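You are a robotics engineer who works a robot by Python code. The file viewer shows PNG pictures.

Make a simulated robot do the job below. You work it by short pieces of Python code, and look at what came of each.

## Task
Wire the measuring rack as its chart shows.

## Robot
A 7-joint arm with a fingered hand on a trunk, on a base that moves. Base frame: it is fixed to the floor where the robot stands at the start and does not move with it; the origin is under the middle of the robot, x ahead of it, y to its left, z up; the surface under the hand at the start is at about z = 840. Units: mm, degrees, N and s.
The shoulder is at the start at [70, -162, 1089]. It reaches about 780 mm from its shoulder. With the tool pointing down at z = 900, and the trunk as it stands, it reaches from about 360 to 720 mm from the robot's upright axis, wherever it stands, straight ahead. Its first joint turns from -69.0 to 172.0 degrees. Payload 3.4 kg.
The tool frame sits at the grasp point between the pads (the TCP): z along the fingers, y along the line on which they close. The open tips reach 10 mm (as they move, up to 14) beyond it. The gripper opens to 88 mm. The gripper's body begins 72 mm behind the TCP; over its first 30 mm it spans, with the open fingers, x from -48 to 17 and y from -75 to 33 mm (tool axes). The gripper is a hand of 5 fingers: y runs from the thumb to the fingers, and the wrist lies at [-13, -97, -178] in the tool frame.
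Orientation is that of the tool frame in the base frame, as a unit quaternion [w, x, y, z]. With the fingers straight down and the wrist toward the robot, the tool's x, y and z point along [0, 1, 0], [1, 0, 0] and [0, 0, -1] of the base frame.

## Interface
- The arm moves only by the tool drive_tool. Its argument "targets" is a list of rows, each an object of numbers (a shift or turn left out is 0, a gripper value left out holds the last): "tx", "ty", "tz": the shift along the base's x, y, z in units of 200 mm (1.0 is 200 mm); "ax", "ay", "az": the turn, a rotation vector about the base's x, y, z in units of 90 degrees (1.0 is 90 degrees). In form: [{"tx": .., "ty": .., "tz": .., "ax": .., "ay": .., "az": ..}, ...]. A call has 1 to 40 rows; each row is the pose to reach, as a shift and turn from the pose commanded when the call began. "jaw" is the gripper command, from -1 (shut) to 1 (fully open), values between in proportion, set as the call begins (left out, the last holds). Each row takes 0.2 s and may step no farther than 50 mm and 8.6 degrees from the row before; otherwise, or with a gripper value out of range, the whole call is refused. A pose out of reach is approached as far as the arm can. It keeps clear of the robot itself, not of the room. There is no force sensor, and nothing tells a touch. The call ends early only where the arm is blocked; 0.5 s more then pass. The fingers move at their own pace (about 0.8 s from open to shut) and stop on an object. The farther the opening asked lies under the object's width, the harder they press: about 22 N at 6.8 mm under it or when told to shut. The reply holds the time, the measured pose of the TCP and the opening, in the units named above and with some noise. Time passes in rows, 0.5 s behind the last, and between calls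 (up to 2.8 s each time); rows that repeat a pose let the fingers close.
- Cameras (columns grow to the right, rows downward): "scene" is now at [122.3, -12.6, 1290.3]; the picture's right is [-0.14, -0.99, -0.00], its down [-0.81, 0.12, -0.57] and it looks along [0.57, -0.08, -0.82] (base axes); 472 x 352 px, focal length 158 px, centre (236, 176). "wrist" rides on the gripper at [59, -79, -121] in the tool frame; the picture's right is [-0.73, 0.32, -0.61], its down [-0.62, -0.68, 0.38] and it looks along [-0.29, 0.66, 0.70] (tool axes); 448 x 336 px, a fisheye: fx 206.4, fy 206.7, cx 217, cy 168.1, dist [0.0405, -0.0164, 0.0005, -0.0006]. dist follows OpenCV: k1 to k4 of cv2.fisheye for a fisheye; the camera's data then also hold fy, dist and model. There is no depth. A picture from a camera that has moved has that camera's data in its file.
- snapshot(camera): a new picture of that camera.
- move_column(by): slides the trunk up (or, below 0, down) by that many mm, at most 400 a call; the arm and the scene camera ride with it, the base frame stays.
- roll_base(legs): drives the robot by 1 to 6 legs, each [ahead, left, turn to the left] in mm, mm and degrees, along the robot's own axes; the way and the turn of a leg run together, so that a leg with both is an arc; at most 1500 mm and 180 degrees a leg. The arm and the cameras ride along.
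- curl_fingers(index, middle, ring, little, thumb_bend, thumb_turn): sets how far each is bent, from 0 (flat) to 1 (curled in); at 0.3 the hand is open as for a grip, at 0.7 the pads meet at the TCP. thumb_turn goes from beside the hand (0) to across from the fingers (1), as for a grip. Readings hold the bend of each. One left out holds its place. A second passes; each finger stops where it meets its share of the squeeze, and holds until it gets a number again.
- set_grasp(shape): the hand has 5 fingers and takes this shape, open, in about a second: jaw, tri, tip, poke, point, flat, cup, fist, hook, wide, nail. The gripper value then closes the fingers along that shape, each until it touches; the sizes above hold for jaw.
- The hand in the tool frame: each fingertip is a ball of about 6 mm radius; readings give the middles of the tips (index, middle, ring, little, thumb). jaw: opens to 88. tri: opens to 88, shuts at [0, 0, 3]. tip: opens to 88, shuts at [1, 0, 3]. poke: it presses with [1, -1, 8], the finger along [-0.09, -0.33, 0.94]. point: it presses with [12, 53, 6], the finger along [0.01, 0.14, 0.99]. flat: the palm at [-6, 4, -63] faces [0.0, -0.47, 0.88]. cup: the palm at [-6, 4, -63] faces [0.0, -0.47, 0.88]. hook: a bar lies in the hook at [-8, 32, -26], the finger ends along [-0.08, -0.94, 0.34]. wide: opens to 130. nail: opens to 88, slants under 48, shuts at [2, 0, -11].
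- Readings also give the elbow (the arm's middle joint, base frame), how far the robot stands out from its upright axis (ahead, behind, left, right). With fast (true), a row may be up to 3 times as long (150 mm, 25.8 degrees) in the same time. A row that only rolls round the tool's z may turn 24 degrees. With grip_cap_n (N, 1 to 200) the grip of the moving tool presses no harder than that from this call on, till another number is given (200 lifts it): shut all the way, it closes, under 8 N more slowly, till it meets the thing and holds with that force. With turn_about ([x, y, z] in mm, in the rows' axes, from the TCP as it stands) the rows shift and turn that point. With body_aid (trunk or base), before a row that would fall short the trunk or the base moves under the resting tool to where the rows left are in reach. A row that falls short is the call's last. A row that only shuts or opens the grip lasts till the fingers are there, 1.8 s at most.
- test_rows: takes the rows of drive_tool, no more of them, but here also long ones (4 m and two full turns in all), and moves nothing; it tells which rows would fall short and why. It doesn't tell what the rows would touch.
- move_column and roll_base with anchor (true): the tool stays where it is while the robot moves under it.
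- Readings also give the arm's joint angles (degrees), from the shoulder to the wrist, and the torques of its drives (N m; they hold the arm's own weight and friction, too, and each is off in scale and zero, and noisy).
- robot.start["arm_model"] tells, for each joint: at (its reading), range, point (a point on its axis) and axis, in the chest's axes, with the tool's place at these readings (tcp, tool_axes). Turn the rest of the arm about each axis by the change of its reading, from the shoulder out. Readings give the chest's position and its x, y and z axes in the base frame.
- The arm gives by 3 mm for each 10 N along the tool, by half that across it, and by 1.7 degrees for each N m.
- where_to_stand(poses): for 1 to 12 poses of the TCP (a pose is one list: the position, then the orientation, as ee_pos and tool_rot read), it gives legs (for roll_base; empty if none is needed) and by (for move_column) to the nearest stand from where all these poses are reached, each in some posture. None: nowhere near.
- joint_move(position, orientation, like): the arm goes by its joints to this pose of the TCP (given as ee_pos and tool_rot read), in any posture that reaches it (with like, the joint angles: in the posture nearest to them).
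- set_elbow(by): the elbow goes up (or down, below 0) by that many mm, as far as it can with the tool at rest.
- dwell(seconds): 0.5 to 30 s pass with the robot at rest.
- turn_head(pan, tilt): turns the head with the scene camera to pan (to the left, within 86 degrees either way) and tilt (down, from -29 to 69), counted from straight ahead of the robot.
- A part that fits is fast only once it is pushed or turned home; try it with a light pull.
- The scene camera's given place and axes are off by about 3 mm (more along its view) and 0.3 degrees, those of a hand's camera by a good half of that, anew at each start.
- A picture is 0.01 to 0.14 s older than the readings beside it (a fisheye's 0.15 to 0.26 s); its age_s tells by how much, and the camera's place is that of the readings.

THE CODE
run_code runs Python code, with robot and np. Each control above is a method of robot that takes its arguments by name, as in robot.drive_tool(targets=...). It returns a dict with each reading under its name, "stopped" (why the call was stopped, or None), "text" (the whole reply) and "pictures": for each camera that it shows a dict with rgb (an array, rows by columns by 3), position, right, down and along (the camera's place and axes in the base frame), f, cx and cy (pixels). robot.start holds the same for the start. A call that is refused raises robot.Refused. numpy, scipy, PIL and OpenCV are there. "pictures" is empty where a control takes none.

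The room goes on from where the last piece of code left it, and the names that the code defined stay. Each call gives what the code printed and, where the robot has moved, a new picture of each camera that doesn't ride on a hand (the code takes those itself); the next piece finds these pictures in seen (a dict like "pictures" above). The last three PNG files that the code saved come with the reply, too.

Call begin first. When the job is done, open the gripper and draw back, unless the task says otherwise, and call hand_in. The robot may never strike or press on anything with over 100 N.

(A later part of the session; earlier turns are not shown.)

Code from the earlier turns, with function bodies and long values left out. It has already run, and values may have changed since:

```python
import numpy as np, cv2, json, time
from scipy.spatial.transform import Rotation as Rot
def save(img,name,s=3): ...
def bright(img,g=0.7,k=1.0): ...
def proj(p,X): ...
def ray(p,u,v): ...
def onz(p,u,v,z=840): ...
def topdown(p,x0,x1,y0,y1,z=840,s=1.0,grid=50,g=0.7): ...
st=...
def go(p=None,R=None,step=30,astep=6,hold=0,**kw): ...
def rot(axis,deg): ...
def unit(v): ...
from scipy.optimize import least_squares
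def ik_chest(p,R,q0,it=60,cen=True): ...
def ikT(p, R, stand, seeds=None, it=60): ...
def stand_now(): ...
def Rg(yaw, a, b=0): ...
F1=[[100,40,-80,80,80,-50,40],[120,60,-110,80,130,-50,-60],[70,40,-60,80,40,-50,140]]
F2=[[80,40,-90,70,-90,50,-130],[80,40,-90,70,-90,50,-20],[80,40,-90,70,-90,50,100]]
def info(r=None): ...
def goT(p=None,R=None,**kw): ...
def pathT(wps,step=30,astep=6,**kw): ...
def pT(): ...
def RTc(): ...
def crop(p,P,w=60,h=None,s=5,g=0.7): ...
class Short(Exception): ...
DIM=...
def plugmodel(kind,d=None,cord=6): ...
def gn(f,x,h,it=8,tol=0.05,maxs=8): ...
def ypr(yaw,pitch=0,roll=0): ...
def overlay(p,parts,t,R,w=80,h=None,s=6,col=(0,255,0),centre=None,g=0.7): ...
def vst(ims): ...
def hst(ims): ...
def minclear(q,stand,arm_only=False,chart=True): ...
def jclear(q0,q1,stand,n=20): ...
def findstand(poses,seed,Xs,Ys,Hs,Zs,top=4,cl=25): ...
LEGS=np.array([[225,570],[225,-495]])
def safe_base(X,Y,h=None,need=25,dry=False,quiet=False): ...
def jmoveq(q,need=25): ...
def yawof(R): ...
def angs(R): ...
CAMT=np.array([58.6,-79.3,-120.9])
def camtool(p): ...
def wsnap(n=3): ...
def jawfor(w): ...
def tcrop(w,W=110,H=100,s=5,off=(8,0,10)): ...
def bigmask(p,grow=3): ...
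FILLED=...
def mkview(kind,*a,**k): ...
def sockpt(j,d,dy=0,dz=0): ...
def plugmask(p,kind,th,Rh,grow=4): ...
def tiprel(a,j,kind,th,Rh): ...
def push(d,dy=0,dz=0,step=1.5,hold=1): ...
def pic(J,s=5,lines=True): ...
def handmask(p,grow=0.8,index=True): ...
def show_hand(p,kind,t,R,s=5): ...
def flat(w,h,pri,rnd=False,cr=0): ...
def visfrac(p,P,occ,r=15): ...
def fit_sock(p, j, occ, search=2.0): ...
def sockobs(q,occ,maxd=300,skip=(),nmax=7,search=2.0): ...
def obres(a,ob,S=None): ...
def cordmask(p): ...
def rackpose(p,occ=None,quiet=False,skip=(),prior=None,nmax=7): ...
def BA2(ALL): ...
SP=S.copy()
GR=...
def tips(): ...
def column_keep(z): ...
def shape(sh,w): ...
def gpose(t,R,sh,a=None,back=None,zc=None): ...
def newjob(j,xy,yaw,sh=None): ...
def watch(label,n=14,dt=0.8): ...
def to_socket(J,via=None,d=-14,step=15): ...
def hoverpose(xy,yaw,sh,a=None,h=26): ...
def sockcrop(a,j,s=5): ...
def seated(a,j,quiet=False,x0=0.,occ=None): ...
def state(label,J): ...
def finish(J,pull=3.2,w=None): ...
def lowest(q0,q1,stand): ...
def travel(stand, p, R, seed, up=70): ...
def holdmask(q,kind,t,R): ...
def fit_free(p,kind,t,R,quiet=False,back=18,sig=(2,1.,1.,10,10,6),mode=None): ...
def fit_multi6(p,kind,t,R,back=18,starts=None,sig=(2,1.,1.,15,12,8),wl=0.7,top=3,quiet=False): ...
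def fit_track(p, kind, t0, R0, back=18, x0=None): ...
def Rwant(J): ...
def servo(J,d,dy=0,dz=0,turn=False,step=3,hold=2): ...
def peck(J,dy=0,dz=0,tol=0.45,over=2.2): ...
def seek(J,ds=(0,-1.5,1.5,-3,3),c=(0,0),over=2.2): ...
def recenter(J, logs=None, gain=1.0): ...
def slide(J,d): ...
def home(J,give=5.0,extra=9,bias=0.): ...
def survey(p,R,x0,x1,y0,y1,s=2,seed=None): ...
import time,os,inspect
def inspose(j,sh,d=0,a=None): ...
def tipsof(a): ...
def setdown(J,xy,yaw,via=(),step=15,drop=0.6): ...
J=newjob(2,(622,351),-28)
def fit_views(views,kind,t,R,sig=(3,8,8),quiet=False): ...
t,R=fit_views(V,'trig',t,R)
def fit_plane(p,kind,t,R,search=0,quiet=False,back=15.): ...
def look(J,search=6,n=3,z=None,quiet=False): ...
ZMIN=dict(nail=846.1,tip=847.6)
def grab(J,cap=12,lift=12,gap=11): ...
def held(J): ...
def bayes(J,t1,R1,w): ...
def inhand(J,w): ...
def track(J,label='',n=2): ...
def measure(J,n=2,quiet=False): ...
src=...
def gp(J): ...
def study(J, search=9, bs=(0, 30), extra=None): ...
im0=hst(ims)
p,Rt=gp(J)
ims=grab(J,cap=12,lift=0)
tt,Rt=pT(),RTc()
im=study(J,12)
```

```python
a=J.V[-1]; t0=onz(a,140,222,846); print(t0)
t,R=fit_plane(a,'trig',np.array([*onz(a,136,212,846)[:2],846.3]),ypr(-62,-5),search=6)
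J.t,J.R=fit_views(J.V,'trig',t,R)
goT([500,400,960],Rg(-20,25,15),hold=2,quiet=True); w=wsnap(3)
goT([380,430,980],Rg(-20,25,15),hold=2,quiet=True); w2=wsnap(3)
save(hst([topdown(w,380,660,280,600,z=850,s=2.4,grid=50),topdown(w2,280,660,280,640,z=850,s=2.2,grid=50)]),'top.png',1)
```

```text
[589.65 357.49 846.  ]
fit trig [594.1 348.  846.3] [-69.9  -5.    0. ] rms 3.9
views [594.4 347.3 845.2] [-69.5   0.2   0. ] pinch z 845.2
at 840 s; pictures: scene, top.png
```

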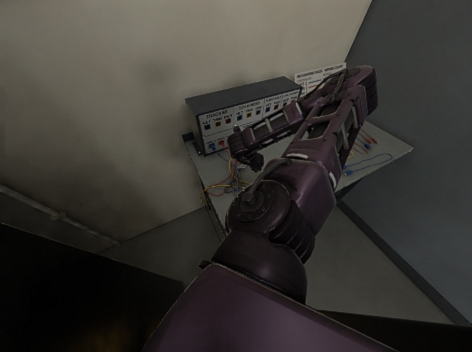

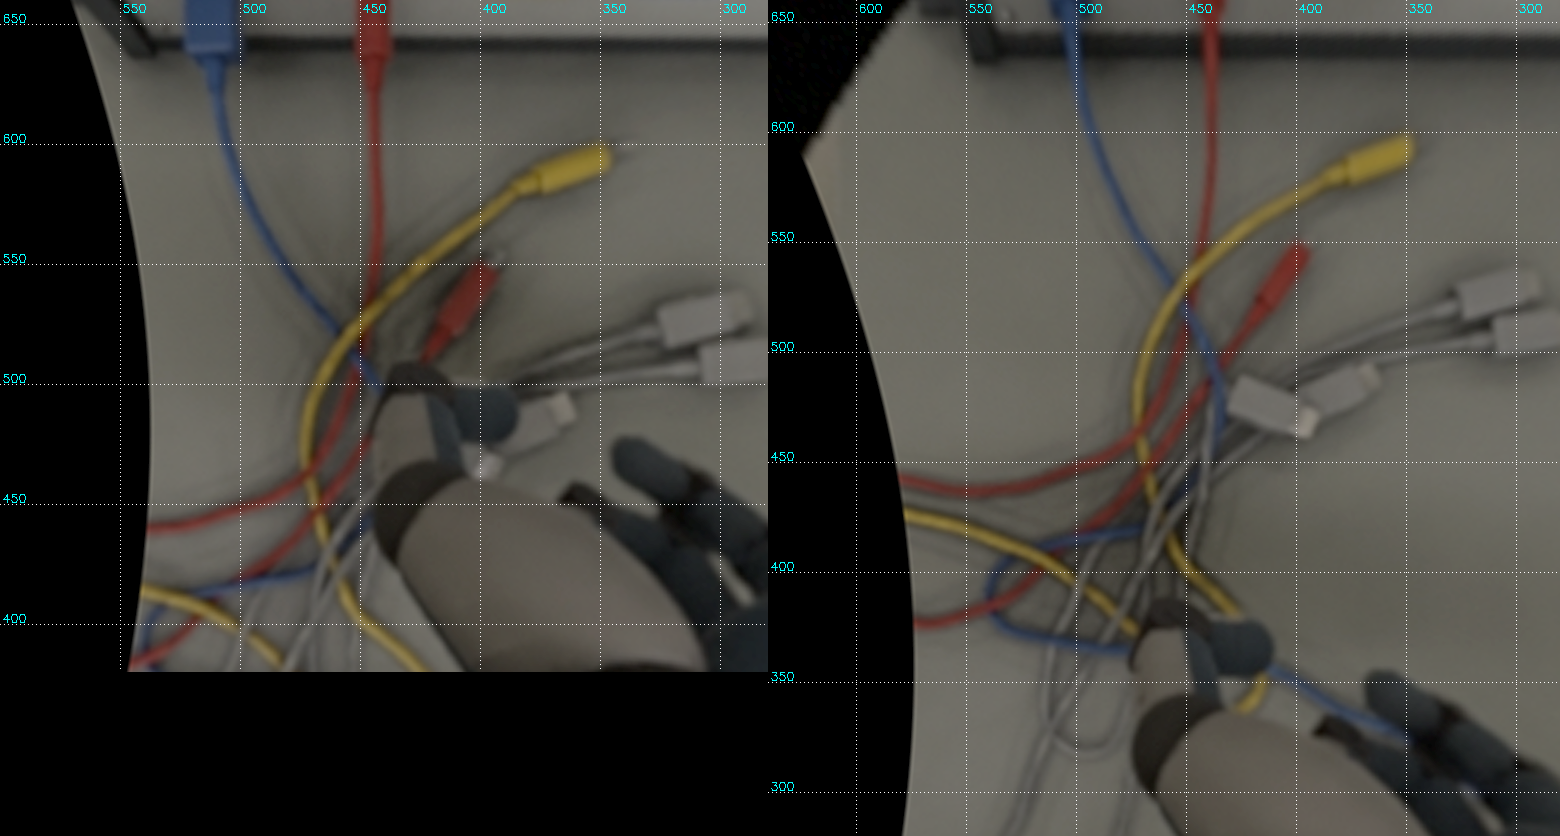

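```python
J.t[2]=846.25; J.R=ypr(-69.7); J.hy=-33; J.ang_a=34.5; J.back=15; J.zc=846.6
p,Rt=gp(J); print((p+Rt@CAMT).round())
pathT([([500,380,930],Rt),(p+[-14,4,30],Rt)],step=25,hold=2,quiet=True,jaw=jawfor(30)); J.off=None; look(J,3)
try:
    ims=grab(J,cap=12,lift=0,gap=18)
except Short as e: print(e); ims=[]
w=wsnap(2); save(hst(ims+[tcrop(w)]),'fit.png',1)
```

```text
[617. 434. 969.]
Traceback (most recent call last):
  File "code141", line 3, in <module>
    pathT([([500,380,930],Rt),(p+[-14,4,30],Rt)],step=25,hold=2,quiet=True,jaw=jawfor(30)); J.off=None; look(J,3)
    ~~~~~^^^^^^^^^^^^^^^^^^^^^^^^^^^^^^^^^^^^^^^^^^^^^^^^^^^^^^^^^^^^^^^^^^^^^^^^^^^^^^^^^
Short: PRETEST would fall short: row 8, 9, 10, 11 (row 8: joint 1 at its end (1 is at the shoulder); short by 16.0 mm and 0.0 degrees; another posture of the arm reaches the last pose; with body_aid the robot looks for a place from which the rows are in reach)
at 840 s; pictures: scene
```

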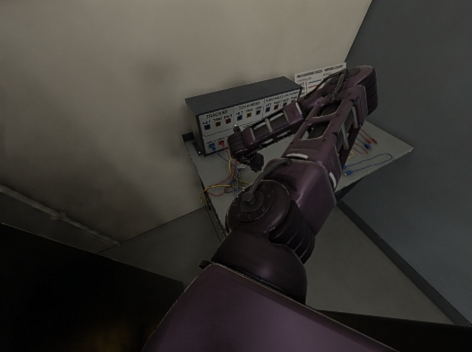

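```python
print(st.q,pT(),stand_now())
SEED=np.array([52,70,-100,60,-135,57,-12.])
q,e,m,el,wr=ikT(np.array([480,400,990.]),Rt,stand_now(),[SEED]); print(q.round(),e,m,jclear(st.q,q,stand_now()))
q2,e,m,el,wr=ikT(p,Rt,stand_now(),[SEED]); print(q2.round(),e,m)
```

```text
[  55.3  112.3  -90.3  133.4 -126.3   81.6   14.5] [379.91 430.11 980.1 ] [ -91.07  678.85   40.02 1250.2 ]
[ -38.  121.  -20.  104. -102.   69.   26.] 1.6122372445402119e-13 12.12397100392154 ((np.float64(106.88007544273088), 'rack', 12), array([378., 360., 982.]), array([ 480.,  431., 1024.]))
[  52.   56. -103.   27. -112.   65.  -12.] 3.3985783003623573e-13 16.233914961342037
at 840 s; pictures: none, as the robot has not moved
```

```python
src='''
def iknear(p,R,q0,stand=None):
    stand=stand_now() if stand is None else stand; Rc=rot([0,0,1],stand[2]+1e-9); c=np.array([stand[0],stand[1],stand[3]])
    o=ik_chest(Rc.T@(np.array(p,float)-c),Rc.T@R,np.array(q0,float),cen=False); return o
'''
exec(src); open('lib29.py','w').write(src)
o=iknear(p+[-70,15,90],Rt,q2); print(o)
jmoveq(o[0])
pathT([(p+[-14,4,30],Rt)],step=25,hold=2,quiet=True,jaw=jawfor(30)); J.off=None; look(J,3)
try:
    ims=grab(J,cap=12,lift=0,gap=18)
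except Short as e: print(e); ims=[]
w=wsnap(2); save(hst(ims+[tcrop(w)]),'fit.png',1)
```

```text
(array([  84.32,   83.14, -123.75,   83.96, -123.69,   81.  ,    9.57]), np.float64(32.555189060147406), np.float64(0.0))
jmove [  84.   83. -124.   84. -124.   81.   10.] ((np.float64(58.73161220098132), 'rack', 12), array([378., 383., 910.]), array([530., 431., 982.]))
t 841.9 posT [530.4 383.3 918.5] err [ 0.2  0.7 -0.6] rerr [0.4 0.2 0. ] q [  72   83 -111   83 -125   81    9] elb [ 303  404 1231] w 26.5 chz 1259.9
fit trig [593.5 347.7 846.2] [-70.7   0.    0. ] rms 2.6
off [-0.6 -1.8  0. ] shut ix [4.6, 4.9, -10.7] th [2.0, -14.0, -12.5] d 19.2 w 4.6
fit trig [607.  354.4 846.2] [-18.2   0.    0. ] rms 6.3
pinch in plug [-19.6   1.1   2. ] in-hand a 34.6
at 850 s; pictures: scene, fit.png
```

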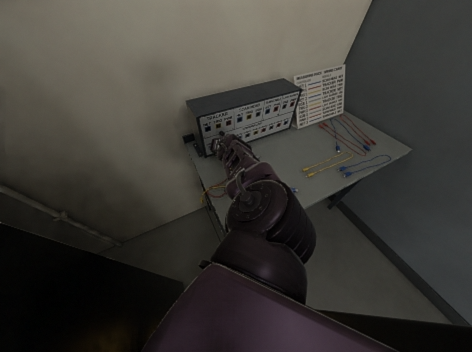

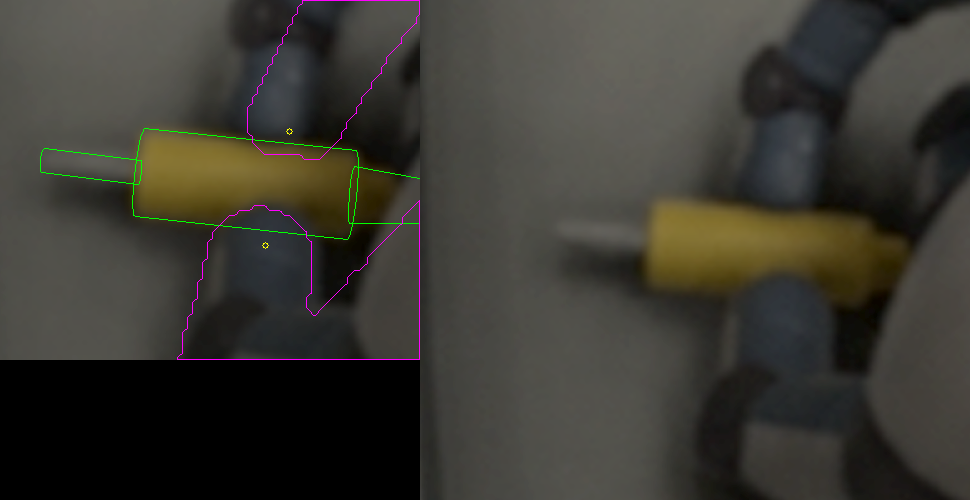

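```python
def about_pinch(J,c,yaw,a=None):
    P=GR[J.sh]['P']; R=Rg(yaw,a or GR[J.sh]['a']); return np.array(c,float)-R@P,R
c=pT()+RTc()@GR['nail']['P']; print(c)
pathT([about_pinch(J,c+[-2,0,2],-30,34.5),about_pinch(J,[582,362,c[2]+2],-12,34.5),about_pinch(J,[582,362,c[2]],-12,34.5)],step=5,astep=5,hold=1,quiet=True,free=False)
print(tips()); w0=wsnap(1)
go(hold=4,jaw=jawfor(28),quiet=True,free=False)
goT(pT()+[-10,0,24],step=8,hold=2,quiet=True,free=False)
w=wsnap(2); save(hst([tcrop(w0),topdown(w,520,640,310,430,z=846,s=4,grid=20)]),'fit.png',1)
```

```text
[588.47 363.11 846.58]
ix [3.5, 5.0, -8.9] th [0.8, -14.1, -11.6] d 19.5 w 2.7
at 856 s; pictures: scene, fit.png
```

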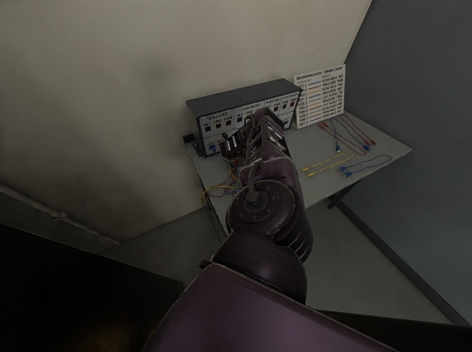

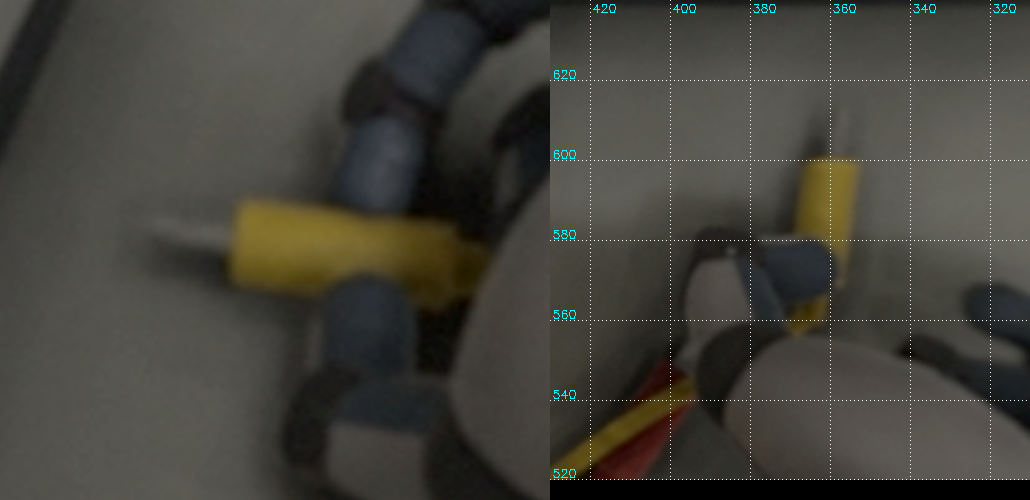

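```python
src='''
def losdir(J): return unit((J.a['position']-SP[J.j])[1:])   # in the panel, toward the camera
def to_socket(J,via=None,d=-12,step=15):
    J.a=J.a; R=Rwant(J); p=sockpt(J.j,d)-R@(J.th+J.Rh@[DIM[J.kind][3],0,0])
    pathT((via or [])+[(p-[6,0,0],R),(p,R)],step=step,astep=5,hold=2,quiet=True); J.off=None
    measure(J)
NG=np.arange(-10,10.01,0.1)
KAP=dict(trig=0.24,pwr=0.25,net=0.25,usb=0.25); X0=dict(trig=0.1,pwr=0.1,net=0.1,usb=0.1)
def gauss(x,s): return np.exp(-0.5*(x/s)**2)
def blur1(p,s):
    k=gauss(np.arange(-40,41)*0.1,s); p=np.convolve(p,k/k.sum(),'same'); return p/p.sum()
def nextaim(J):
    if J.post is None: J.post=gauss(NG,1.8)+0.15*gauss(NG-1,4); J.post/=J.post.sum()
    return float(NG[np.argmax(blur1(J.post,0.7))])
def missed(J,n,X):
    J.post=J.post*(1-0.9*np.exp(-((NG-n)/1.1)**4))*(gauss(X-X0[J.kind]-KAP[J.kind]*NG,0.42)+0.08); J.post=blur1(J.post,0.4)
PECKS=[]
def peck(J,n=0.,c=0.,tol=0.6,deep=2.6):
    # n: how much nearer the camera the tip is taken to be; c: aim across the line of sight
    v=losdir(J); u=np.array([v[1],-v[0]]); aim=-v*n+u*c; Xc=X0[J.kind]+KAP[J.kind]*n; start=min(-2.6,Xc-2.4)
    for k in range(4):
        big=np.abs(J.ang[:2 if J.kind in('trig','pwr') else 3]).max()>4 and k<2
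        if not big and np.linalg.norm(J.rel[1:]-aim)<tol+0.3 and start-2.5<J.rel[0]<start+1.2: break
        servo(J,start-(2.5 if big else 0.8),*aim,hold=1,turn=big,step=4); measure(J,n=1,quiet=True)
    tr=[J.rel.round(1)]; lag=0; free=0
    for k in range(9):
        r0=J.rel.copy(); far=r0[0]<Xc-1.0; s=1.3 if r0[0]>Xc-3 else 2.0
        e=np.clip((aim-r0[1:])*0.8,-1.2,1.2) if (far or (lag<0.4 and r0[0]<Xc+0.3)) else np.zeros(2)
        push(s,*e,step=2.5,hold=1); measure(J,n=1,quiet=True); adv=J.rel[0]-r0[0]; tr.append(J.rel.round(1))
        lag=0 if J.rel[0]<-2.0 or (free==0 and k<2 and J.rel[0]<Xc-0.6) else max(0,lag+s-adv-0.15)
        if adv>0.6*s: free+=1
        if J.rel[0]>max(Xc,0)+deep: ok=True; break
        if lag>(0.85 if J.rel[0]<Xc+1.2 else 1.8): ok=False; break
    else: ok=False
    nn=-float(J.rel[1:]@v); cc=float(J.rel[1:]@u)
    print('peck n %.1f'%n,'IN' if ok else 'miss','X',[float(x[0]) for x in tr],'n,c %.1f %.1f'%(nn,cc),'ang',J.ang.round(0),'dp',J.dp.round(1),'off',J.a['off'].round(1))
    PECKS.append((J.j,len(J.log)-1,ok,nn,cc,float(J.rel[0])))
    if not ok:
        if abs(cc-c)<0.9: missed(J,nn,J.rel[0])
        push(-lag-4.2,step=3,hold=1); measure(J,n=1,quiet=True)
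    return ok
def seek(J,tries=4):
    for k in range(tries):
        if peck(J,nextaim(J)): return True
        if abs(J.dp[2])>2.6 or abs(J.dp[0])>4: print('grip has shifted',J.dp.round(1)); return False
    return False
'''
open('lib30.py','w').write(src); exec(src)
J=newjob(2,(600,360),-3); J.hy=None
im=study(J,6); J.back=20
ims=grab(J,cap=12,lift=12)
to_socket(J)
save(vst([im,hst(ims+[pic(J)])]),'fit.png',1)
```

```text
views [598.5 359.8 847. ] [-8.6  0.7  0. ] pinch z 846.7
off [-0.6 -1.9 -0.2] shut ix [2.9, 6.6, -10.7] th [1.8, -13.0, -12.2] d 19.7 w 7.4
fit trig [598.4 359.5 847. ] [-8.9  0.7  0. ] rms 5.8
pinch in plug [-20.4   0.3   0.2] in-hand a 33.5
lift trk [-0.  -0.2 -3.6] dp [-0.1  0.3  0.2  2.3 -1.2] rms 8 ix [2.9, 6.6, -10.7] th [1.8, -13.0, -12.2] d 19.7 w 7.4
  tip [-13.6  -1.6   1.1] ang [-1.  0. -2.] trk [ 0.3 -0.1 -3.1] dp [ 0.2  0.3  0.3  2.  -1. ] off [-0.9 -1.1  0.6] n 6
at 868 s; pictures: scene, fit.png
```

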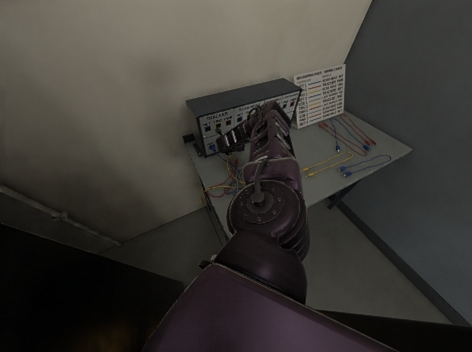

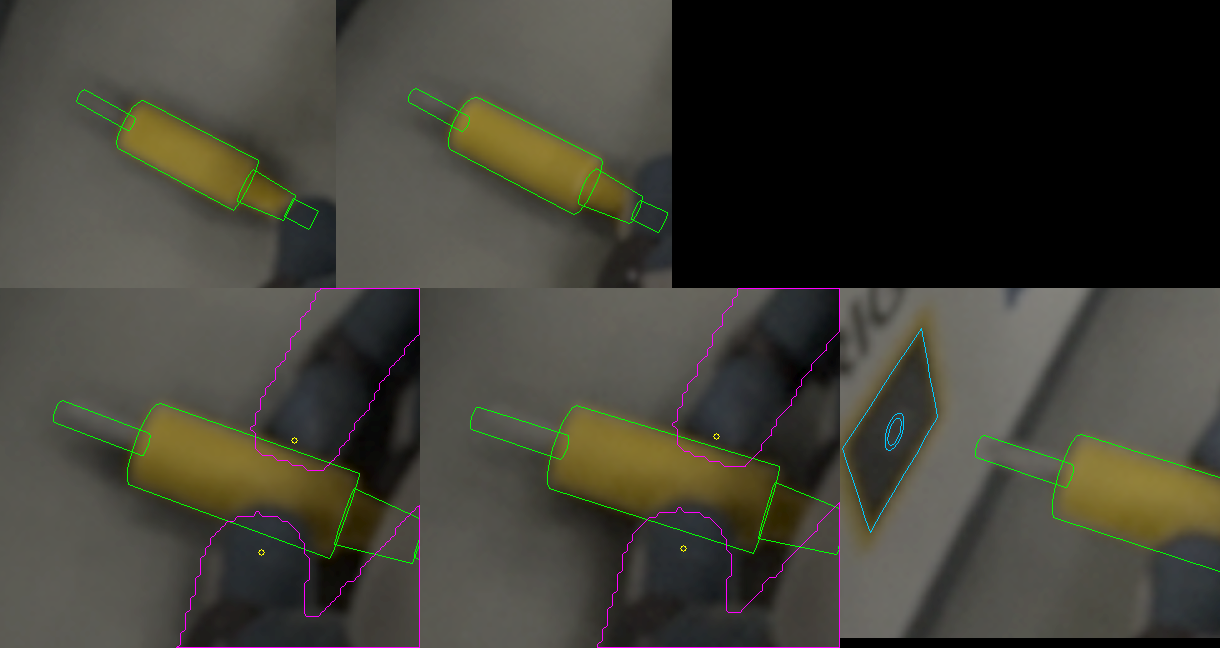

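```python
ok=seek(J,3); print(ok)
save(hst([pic(J),pic(J,lines=False)]),'fit.png',1)
```

```text
peck n -0.0 IN X [-3.7, -1.7, 0.9, 2.0, 2.9] n,c 1.2 0.1 ang [-2. -0. -1.] dp [-0.3 -0.3 -0.8  1.  -1.2] off [-0.4 -0.8 -0.6]
True
at 872 s; pictures: scene, fit.png
```

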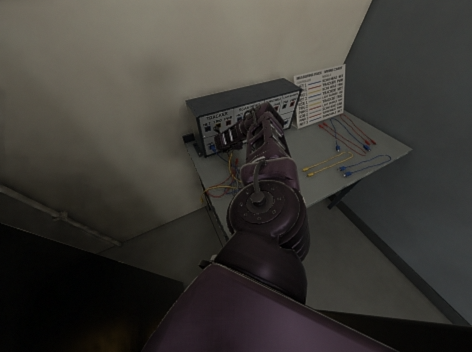

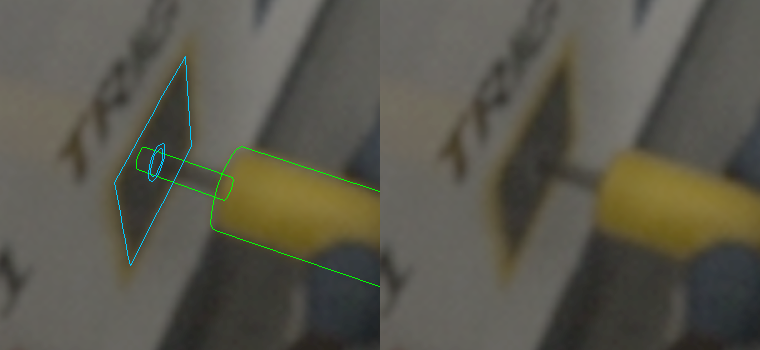

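```python
ims=home(J)
save(hst(ims),'fit.png',1)
```

```text
push handX 617.2 give 1.8 off [-1.8 -1.3 -1.5] tq45 [-2.55, -0.97] camX 600 w 4.9
   push handX 617.9 give 3.1 off [-3.1 -1.5 -1.1] tq45 [-3.0, -1.48] camX 601 w 4.7
   push handX 619.5 give 3.4 off [-3.4 -1.8 -0.6] tq45 [-3.24, -1.78] camX 603 w 4.7
   push handX 620.4 give 4.6 off [-4.6 -1.7 -0.5] tq45 [-3.36, -2.12] camX 604 w 4.7
   push handX 621.6 give 5.4 off [-5.2 -1.6 -0.8] tq45 [-3.62, -2.53] camX 605 w 4.6
   push handX 625.2 give 3.8 off [-3.8 -1.3 -0.4] tq45 [-3.62, -1.81] camX 608 w 4.6
   push handX 625.4 give 5.6 off [-5.5 -1.4 -0.4] tq45 [-4.33, -2.65] camX 609 w 5.0
advanced 12.9 of 11.9
at 879 s; pictures: scene, fit.png
```

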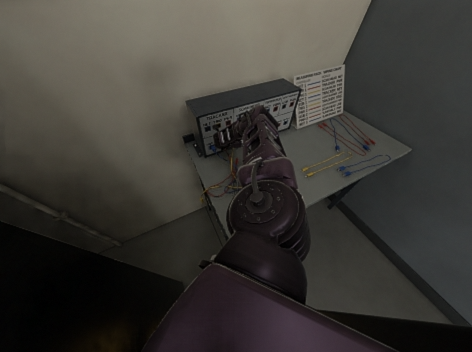

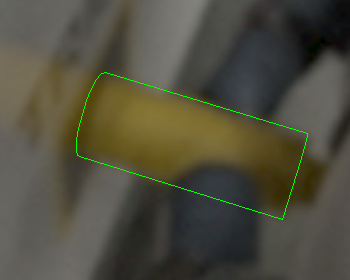

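```python
ims=finish(J); print(FILLED)
save(hst(ims+[cv2.resize(bright(J.a['rgb']),None,fx=1.3,fy=1.3)]),'fit.png',1)
```

```text
pull handX 622.9 give -0.7 off [ 0.7 -0.5 -0.5] tq45 [-0.38, -0.21] camX 606 w 5.1
   press handX 625.0 give 4.9 off [-4.8 -1.5 -0.1] tq45 [-3.99, -2.09] camX 608 w 5.6
seated TRIG 1 depth,across,turn [ 0.39 -0.43 -2.28]
{1: True, 0: 0.10308957278146301, 2: 0.39283244910918214}
at 887 s; pictures: scene, fit.png
```

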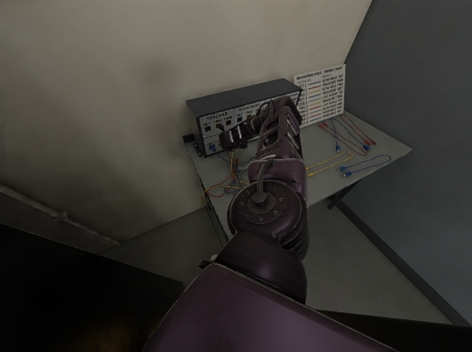

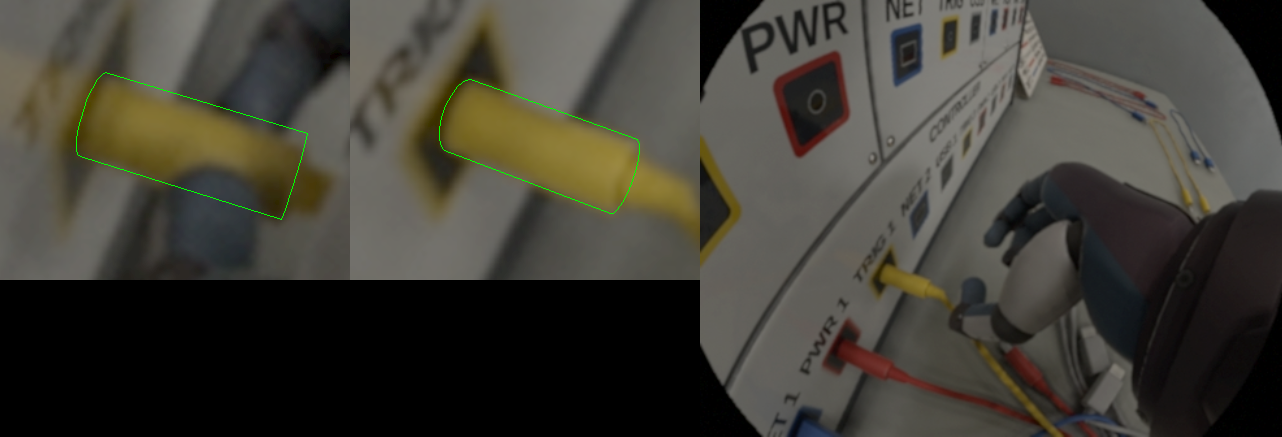

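```python
goT([520,380,960],quiet=True)
goT([420,400,970],Rg(0,30,10),hold=2,quiet=True); w=wsnap(3)
goT([290,430,990],Rg(0,25,10),hold=2,quiet=True); w2=wsnap(3); print(st.q)
save(hst([topdown(w,400,660,240,560,z=850,s=2.6,grid=50),topdown(w2,260,600,240,640,z=850,s=2.2,grid=50)]),'top.png',1)
```

```text
Traceback (most recent call last):
  File "code149", line 3, in <module>
    goT([290,430,990],Rg(0,25,10),hold=2,quiet=True); w2=wsnap(3); print(st.q)
    ~~~^^^^^^^^^^^^^^^^^^^^^^^^^^^^^^^^^^^^^^^^^^^^^
Short: PRETEST would fall short: row 4, 5 (row 4: joint 4 at its end (1 is at the shoulder); short by 19.0 mm and 1.0 degrees; the last pose is in reach with the trunk moved by 100.0 mm; with body_aid the robot looks for a place from which the rows are in reach)
at 891 s; pictures: scene
```

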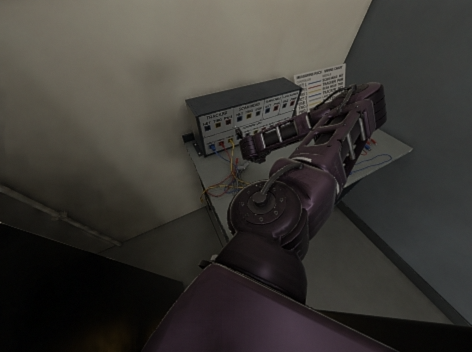

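```python
safe_base(-220,690,40,need=15)
w2=wsnap(3); print(st.q,pT())
save(hst([topdown(w,400,660,240,560,z=850,s=2.6,grid=50),topdown(w2,260,600,240,640,z=850,s=2.2,grid=50)]),'top.png',1)
```

```text
base [-227.2  690.6   40.1]
t 891.8 posT [285.7 408.  971.2] err [0. 0. 0.] rerr [0. 0. 0.] q [  70  115 -107  126 -144   72   -5] elb [  44  324 1285] w 23.7 chz 1256.5
[  69.6  114.6 -107.3  125.7 -144.5   71.8   -5.4] [285.71 408.   971.2 ]
at 892 s; pictures: scene, top.png
```

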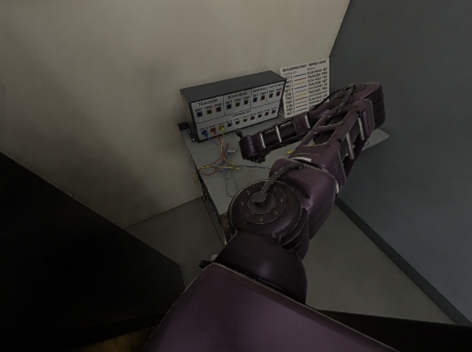

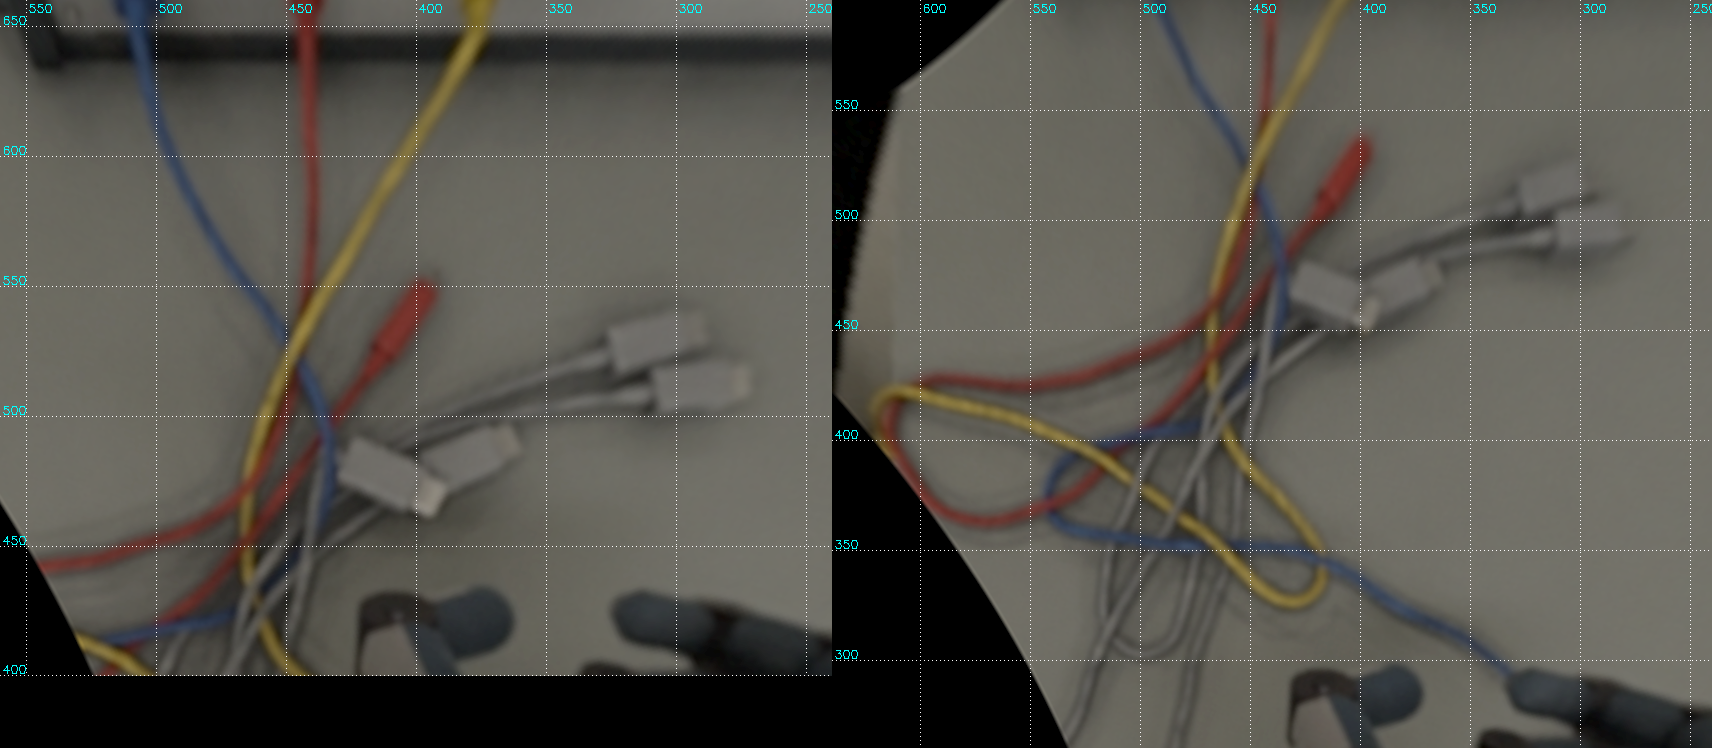

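```python
def GP(x,y,yaw,sh='nail',z=None,a=None,b=0):
    R=Rg(yaw,a or GR[sh]['a'],b); return np.array([x,y,z or 846.3])-R@GR[sh]['P'],R
t0=time.time()
poses=[GP(478,418,-115,z=865),GP(478,390,-65,z=855),GP(520,310,-82),GP(430,200,-80),GP(450,220,-20)]
r=findstand(poses,[np.array([30,94,-105,79,-61,73,48.])],[-100,-40],[500,570,640,705],[0,20,40],[1250,1330],top=8,cl=5)
print(time.time()-t0); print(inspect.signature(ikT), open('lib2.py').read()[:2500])
```

```text
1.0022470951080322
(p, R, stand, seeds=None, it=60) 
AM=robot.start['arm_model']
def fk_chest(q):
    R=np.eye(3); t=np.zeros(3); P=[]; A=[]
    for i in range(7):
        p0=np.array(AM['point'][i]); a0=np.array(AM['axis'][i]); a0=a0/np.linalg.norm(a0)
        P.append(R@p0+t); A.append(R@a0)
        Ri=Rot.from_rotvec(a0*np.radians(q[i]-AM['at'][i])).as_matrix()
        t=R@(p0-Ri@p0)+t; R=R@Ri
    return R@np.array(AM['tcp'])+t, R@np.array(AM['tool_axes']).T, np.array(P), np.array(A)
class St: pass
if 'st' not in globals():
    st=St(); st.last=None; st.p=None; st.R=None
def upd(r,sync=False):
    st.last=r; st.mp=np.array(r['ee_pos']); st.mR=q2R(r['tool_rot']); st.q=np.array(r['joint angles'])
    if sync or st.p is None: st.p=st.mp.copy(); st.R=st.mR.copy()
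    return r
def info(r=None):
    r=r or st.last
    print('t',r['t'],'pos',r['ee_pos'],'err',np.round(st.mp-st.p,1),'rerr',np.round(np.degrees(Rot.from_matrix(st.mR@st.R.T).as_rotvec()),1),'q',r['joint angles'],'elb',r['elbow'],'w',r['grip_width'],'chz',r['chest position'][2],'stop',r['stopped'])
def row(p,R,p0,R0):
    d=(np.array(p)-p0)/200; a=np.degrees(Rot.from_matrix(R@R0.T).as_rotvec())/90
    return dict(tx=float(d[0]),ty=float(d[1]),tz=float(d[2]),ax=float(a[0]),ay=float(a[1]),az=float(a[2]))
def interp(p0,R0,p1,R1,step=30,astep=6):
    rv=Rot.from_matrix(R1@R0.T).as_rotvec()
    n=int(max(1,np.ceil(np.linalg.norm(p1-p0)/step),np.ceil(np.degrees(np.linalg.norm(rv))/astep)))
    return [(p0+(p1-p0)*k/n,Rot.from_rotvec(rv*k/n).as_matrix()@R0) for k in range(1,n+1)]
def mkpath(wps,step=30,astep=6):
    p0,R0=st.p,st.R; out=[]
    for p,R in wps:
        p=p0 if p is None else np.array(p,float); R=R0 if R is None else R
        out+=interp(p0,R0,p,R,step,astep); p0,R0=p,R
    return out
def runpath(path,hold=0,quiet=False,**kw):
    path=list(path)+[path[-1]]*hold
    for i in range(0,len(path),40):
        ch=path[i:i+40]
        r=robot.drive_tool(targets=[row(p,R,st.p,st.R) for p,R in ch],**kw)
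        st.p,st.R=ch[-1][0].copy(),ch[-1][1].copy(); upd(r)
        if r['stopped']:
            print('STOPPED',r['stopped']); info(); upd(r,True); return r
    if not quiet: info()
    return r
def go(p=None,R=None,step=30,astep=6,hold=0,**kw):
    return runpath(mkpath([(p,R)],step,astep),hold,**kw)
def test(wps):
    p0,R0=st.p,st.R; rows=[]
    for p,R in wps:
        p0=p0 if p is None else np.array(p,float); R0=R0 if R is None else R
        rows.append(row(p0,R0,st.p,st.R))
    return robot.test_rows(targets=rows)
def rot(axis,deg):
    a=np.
at 892 s; pictures: none, as the robot has not moved
```

```python
poses=[GP(478,418,-75,z=865),GP(478,390,-60,z=855),GP(520,310,-45),GP(430,200,-60),GP(450,220,-20)]
r=findstand(poses,[np.array([30,94,-105,79,-61,73,48.]),SEED],[-100,-40],[450,510,570,640,705],[-20,0,20,40],[1250,1330],top=8,cl=5)
```

```text
3.0 41 (-40, 705, 40, 1330) [  50.   57. -115.   46.  -82.   78.   28.] [  46.   63. -111.   56.  -98.   72.   28.] [  32.   61. -101.   37. -105.   58.    6.] [ 12.  60. -90.  21. -86.  53.  -5.] [   7.   74.  -96.   58. -144.   36.   34.]
0.8 41 (-40, 640, 40, 1330) [  57.   52. -122.   50.  -79.   80.   35.] [  54.   57. -118.   60.  -95.   75.   35.] [  41.   61. -107.   49. -109.   65.   17.] [ 22.  69. -97.  50. -99.  58.  19.] [  16.   76.  -98.   73. -147.   49.   36.]
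at 892 s; pictures: none, as the robot has not moved
```

```python
poses=[GP(478,418,65,z=865,a=8),GP(478,390,115,z=855,a=8),GP(520,310,98,a=8),GP(420,270,130,a=8),GP(578,255,175,a=8)]
SD=[np.array(s,float) for s in F2+F1+[[25,105,-105,81,19,61,68]]]
r=findstand(poses,SD,[-100,-30],[50,150,250,350],[0,30,60],[1280,1380],top=8,cl=5)
```

```text
at 892 s; pictures: none, as the robot has not moved
```

```python
src='''
ALLSEEDS=[np.array(s,float) for s in ([52,70,-100,60,-135,57,-12],[30,94,-105,79,-61,73,48],[25,105,-105,81,19,61,68],[80,40,-90,70,-90,50,-130],[80,40,-90,70,-10,60,-100],[100,40,-80,80,80,-50,40],[120,60,-110,80,130,-50,-60],[70,40,-60,80,40,-50,140],[47,65,-39,41,67,-63,10],[50,80,-80,70,100,50,100],[50,80,-80,70,-80,-50,-100])]
def standok(s):
    return np.linalg.norm(LEGS-np.array(s[:2]),axis=1).min()>292 and -290<s[1]<=706 and s[0]<=0
def chain(poses,stand,q,fine=False):
    qs=[]; m=1e9; c=1e9
    for k,(p,R) in enumerate(poses):
        q1,e,mm,el,wr=ikT(p,R,stand,[q],it=30 if k==0 else 20)
        if e>1.5 or (k and np.abs(q1-q).max()>95): return None
        q=q1; qs.append(q.round()); m=min(m,mm,q[3]-22,abs(q[5])-8,q[1]-12); c=min(c,minclear(q,stand,True)[0])
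    return m,c,qs
def plan(poses,Xs,Ys,Hs,Zs,seeds=None,top=5,cl=0):
    res=[]
    for X in Xs:
      for Y in Ys:
        if not standok((X,Y)): continue
        for h in Hs:
          for z in Zs:
            for s in (seeds or ALLSEEDS):
                o=chain(poses,(X,Y,h,z),s)
                if o and o[1]>cl: res.append((round(float(o[0]),1),round(float(o[1])),(X,Y,h,z),o[2]))
    res.sort(key=lambda r:-r[0]); seen_=set(); n=0
    for r in res:
        key=(r[2],tuple((r[3][0]//25).astype(int)))
        if key in seen_: continue
        seen_.add(key); n+=1
        if n<=top: print(r[0],r[1],r[2],*[q.astype(int) for q in r[3]])
    return res
def GP(x,y,yaw,sh='nail',z=None,a=None,b=0):
    R=Rg(yaw,GR[sh]['a'] if a is None else a,b); return np.array([x,y,z or 846.3])-R@GR[sh]['P'],R
'''
open('lib31.py','w').write(src); exec(src)
t0=time.time()
r=plan(poses[:4],[-100,-20],[50,150,250,350],[20,60],[1280,1380]); print(time.time()-t0)
r=plan([GP(520,310,98,a=8),GP(420,270,130,a=8),GP(540,255,160,a=8)],[-100,-20],[-50,50,150,250,350],[20,60],[1280,1380])
```

```text
11.3 65 (-100, 50, 60, 1280) [ 63  25 -90  39  42 -70 120] [ 58  46 -91  64  36 -39  89] [ 50  54 -82  68  31 -46 100] [ 40  68 -82  94  18 -34  92]
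10.6 65 (-100, 150, 60, 1380) [ 52  32 -97  44  39 -58 133] [ 45  48 -95  57  16 -24 111] [ 33  52 -80  55  17 -28 113] [ 13  63 -68  78 -16 -19 117]
10.2 65 (-100, 150, 60, 1380) [ 47  32 -84  44  31 -61 128] [ 40  48 -86  57  17 -25 103] [ 30  52 -73  55  17 -29 108] [ 10  63 -63  78 -13 -18 112]
10.1 65 (-20, 150, 60, 1380) [  52   35 -102   66   35  -71  149] [ 43  50 -98  78   5 -41 124] [ 29  56 -81  77   5 -45 128] [ 13  64 -77  93 -23 -36 125]
9.8 65 (-100, 50, 60, 1280) [ 60  24 -82  39  36 -71 118] [ 55  46 -85  64  35 -41  86] [ 47  53 -77  68  30 -47  98] [ 36  67 -77  94  18 -35  89]
10.124015092849731
22.2 38 (-20, 250, 60, 1380) [  6  65 -64  83  -7 -39 134] [-17  69 -54  93 -45 -30 140] [-12  49  -2  48 -64  43 100]
19.9 38 (-20, 250, 20, 1280) [ 31  32 -53  88  14 -59  66] [ 24  50 -61 106  28 -42  43] [ 50  41 -75  61 106 -41 -50]
19.6 38 (-20, 150, 60, 1380) [ 36  57 -93  77   5 -45 134] [ 19  64 -85  93 -24 -37 129] [  7  55 -39  51 -49  28 108]
19.3 38 (-100, 150, 60, 1280) [ 13  62 -37  82  23 -48  88] [ -9  76 -36 101  11 -27  89] [  57   68 -115   48    8   33   89]
18.6 38 (-100, 150, 60, 1280) [ 54  69 -99  82  24 -39 116] [ 38  80 -93 101  -5 -27 116] [ 48  69 -98  48  -6  33  96]
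at 892 s; pictures: none, as the robot has not moved
```

```python
p,R=GP(470,330,95,z=900,a=8)
travel((-20,150,60,1380),p,R,[np.array([43,50,-98,78,5,-41,124.])],up=60)
goT(p+[0,0,20],R,hold=2,quiet=True); info()
wa=rackpose(wsnap(4))
save(bright(wa['rgb']),'wrist.png',2); save(topdown(wa,400,600,250,500,z=850,s=4,grid=25),'top.png',1)
```

```text
jmove [ 25.  66. -66. 110.  13. -71. 120.] ((np.float64(176.60043278417504), 'table', 25), array([ 274.,  408., 1012.]), array([ 347.,  750., 1160.]))
t 898.1 posT [ 302.7  685.9 1012.7] err [ 0.7 -0.3  1. ] rerr [0.1 0.2 0.2] q [ 24  66 -65 110  12 -71 120] elb [ 164  449 1312] w 23.7 chz 1443.8
t 904.4 posT [479.8 323.1 948.7] err [0. 0. 0.] rerr [0. 0. 0.] q [ 24  66 -65 110  12 -71 120] elb [ 430   51 1248] w 23.7 chz 1379.8
t 905.3 posT [473.  326.9 908. ] err [-0.3 -1.2 -0.4] rerr [ 0.   0.1 -0. ] q [ 22  60 -65 103   8 -68 121] elb [ 417   63 1222] w 23.7 chz 1379.8
rackpose [13, 14, 15, 3, 12] [-0.29  1.02  0.    0.03  0.    0.04] sd [0.24 0.41 0.32] chi 0.74
at 905 s; pictures: scene, wrist.png, top.png
```

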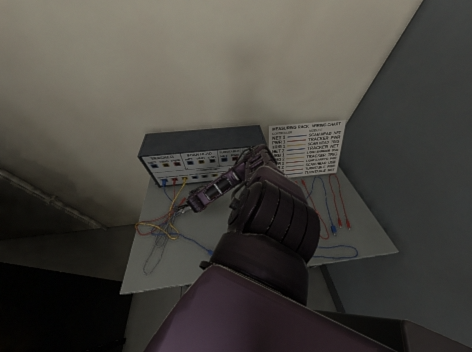

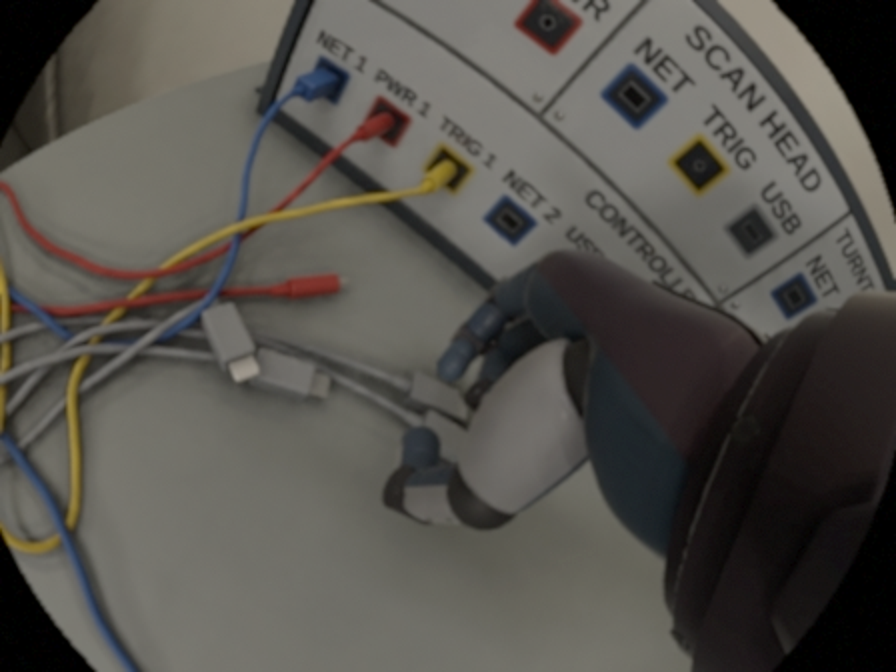

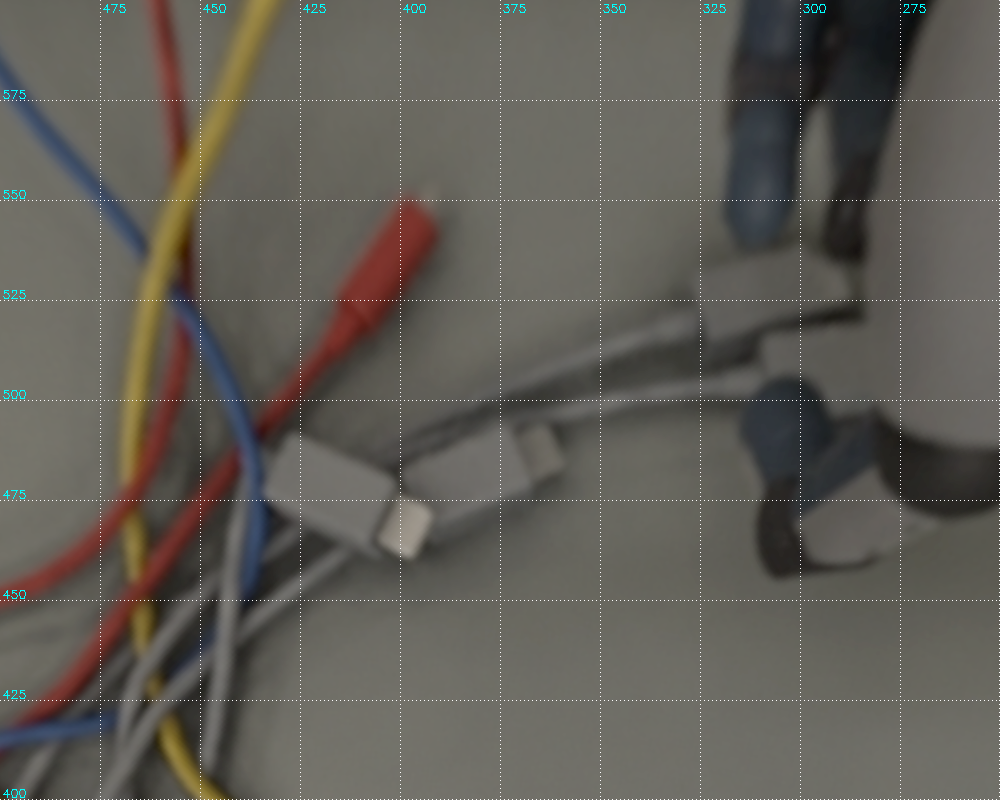

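```python
goT(*GP(480,350,75,z=905,a=8,b=22),hold=3,quiet=True); wb=rackpose(wsnap(4),quiet=True)
goT(*GP(490,250,100,z=900,a=8,b=5),hold=3,quiet=True); wc=rackpose(wsnap(4),quiet=True)
P=np.array([478,405,858.])
save(vst([hst([crop(v,P,110,90,4) for v in (wa,wb,wc)]),hst([crop(v,np.array([520,300,846.]),110,90,4) for v in (wa,wb,wc)])]),'fit.png',1)
for v in (wa,wb,wc): print(v['position'].round(), proj(v,P).round(1))
```

```text
[ 390.  362. 1036.] [124.1 169.2]
[ 465.  397. 1040.] [139.7 188.2]
[ 418.  280. 1022.] [ 66.3 106.7]
at 910 s; pictures: scene, fit.png
```

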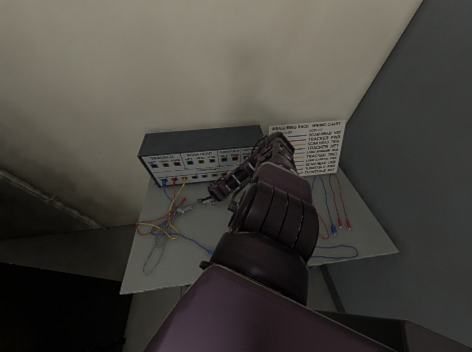

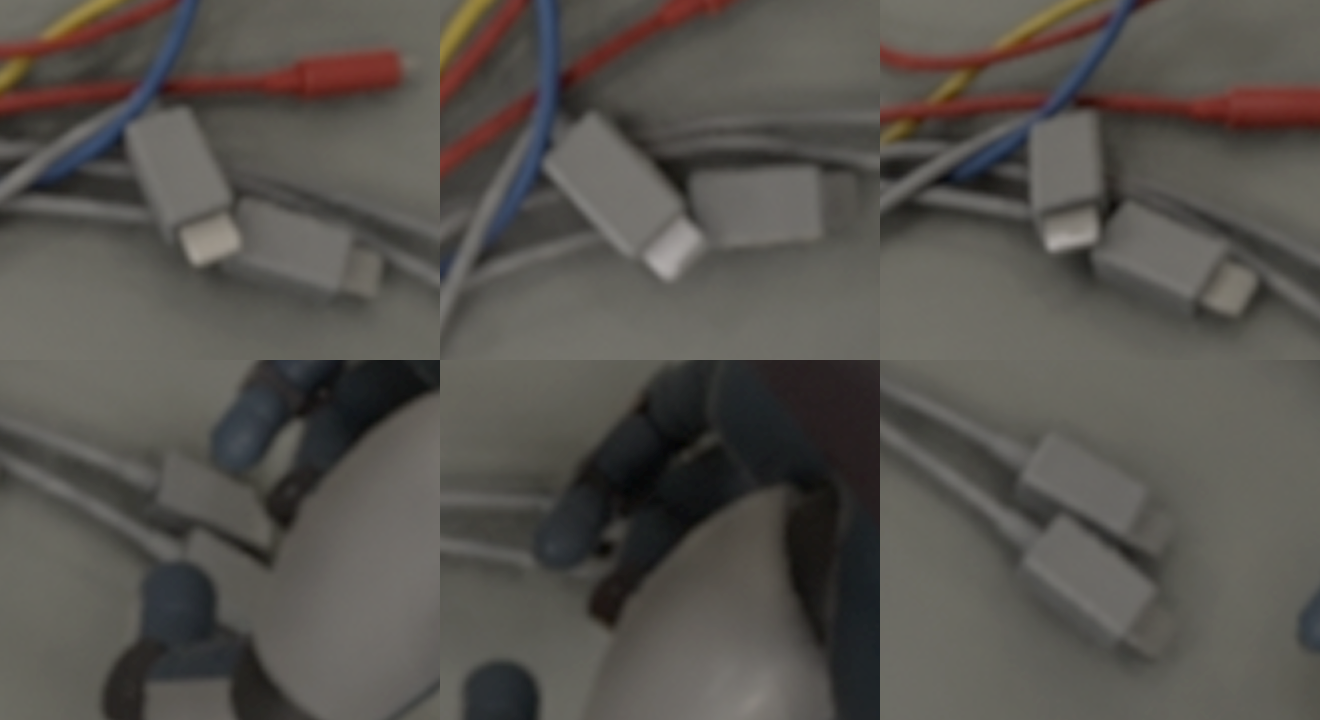

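```python
src='''
def tri3(views,P,pts,w=110,h=90,s=4):
    A=np.zeros((3,3)); b=np.zeros(3)
    for v,xy in zip(views,pts):
        if xy is None: continue
        c=proj(v,np.array(P,float)); d=unit(ray(v,c[0]+xy[0]/s-w/2,c[1]+xy[1]/s-h/2)); M=np.eye(3)-np.outer(d,d); A+=M; b+=M@v['position']
    return np.linalg.solve(A,b)
def boxpose(rl,rr,fr,fl,kind):
    x=unit((fr+fl)-(rl+rr)); y=(rl+fl)-(rr+fr); y=unit(y-x*(x@y)); z=np.cross(x,y)
    if z[2]<0: y,z=-y,-z
    return (rl+rr+fr+fl)/4+x*DIM[kind][0]/2-z*DIM[kind][2]/2,np.array([x,y,z]).T
'''
exec(src); open('lib32.py','w').write(src)
VV=[wa,wb,wc]
C=[tri3(VV,P,q) for q in ([(127,122),(107,158),(155,118)],[(190,107),(152,112),(217,110)],[(232,205),(242,213),(220,198)],[(178,228),(198,255),(162,205)])]
print(np.round(C,1)); ta,Ra=boxpose(*C,'usb'); print(ta.round(1),angs(Ra).round(1))
ta,Ra=fit_views(VV,'usb',ta,Ra,sig=(5,15,15))
C=[tri3(VV,P,q) for q in ([(225,255),(262,245),(217,258)],[(243,197),(250,170),(250,200)],[(352,232),(378,165),(345,248)],[(335,285),(382,238),(317,300)])]
print(np.round(C,1)); tb,Rb=boxpose(*C,'usb'); print(tb.round(1),angs(Rb).round(1))
tb,Rb=fit_views(VV,'usb',tb,Rb,sig=(5,15,15))
t1,R1=fit_plane(wc,'usb',np.array([530,297,845.5]),ypr(-78),3); t2,R2=fit_plane(wc,'usb',np.array([511,280,845.5]),ypr(-85),3)
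pm=plugmodel('usb')
save(vst([hst([overlay(v,pm,ta,Ra,90,80,4) for v in VV]+[overlay(wc,pm,t1,R1,90,80,4)]),hst([overlay(v,pm,tb,Rb,90,80,4) for v in VV]+[overlay(wc,pm,t2,R2,90,80,4)])]),'fit.png',1)
```

```text
[[473.5 430.2 860.8]
 [487.3 423.3 859.9]
 [473.2 397.9 861.7]
 [461.1 404.  862.2]]
[466.7 400.6 856.5] [-117.1    3.2   -2.8]
views [466.6 400.8 856. ] [-117.     4.7   -3.1] pinch z 854.4
[[467.7 392.5 849.7]
 [482.6 399.7 851. ]
 [492.8 372.7 852.4]
 [478.3 366.9 851.8]]
[486.3 369.  846.7] [-68.4   3.7   3.6]
views [486.6 369.  845.2] [-62.8   1.4  -5.9] pinch z 844.8
fit usb [529.1 297.9 845.5] [-78.7   0.    0. ] rms 7.9
fit usb [510.1 280.6 845.5] [-84.2   0.    0. ] rms 4.4
at 910 s; pictures: fit.png
```

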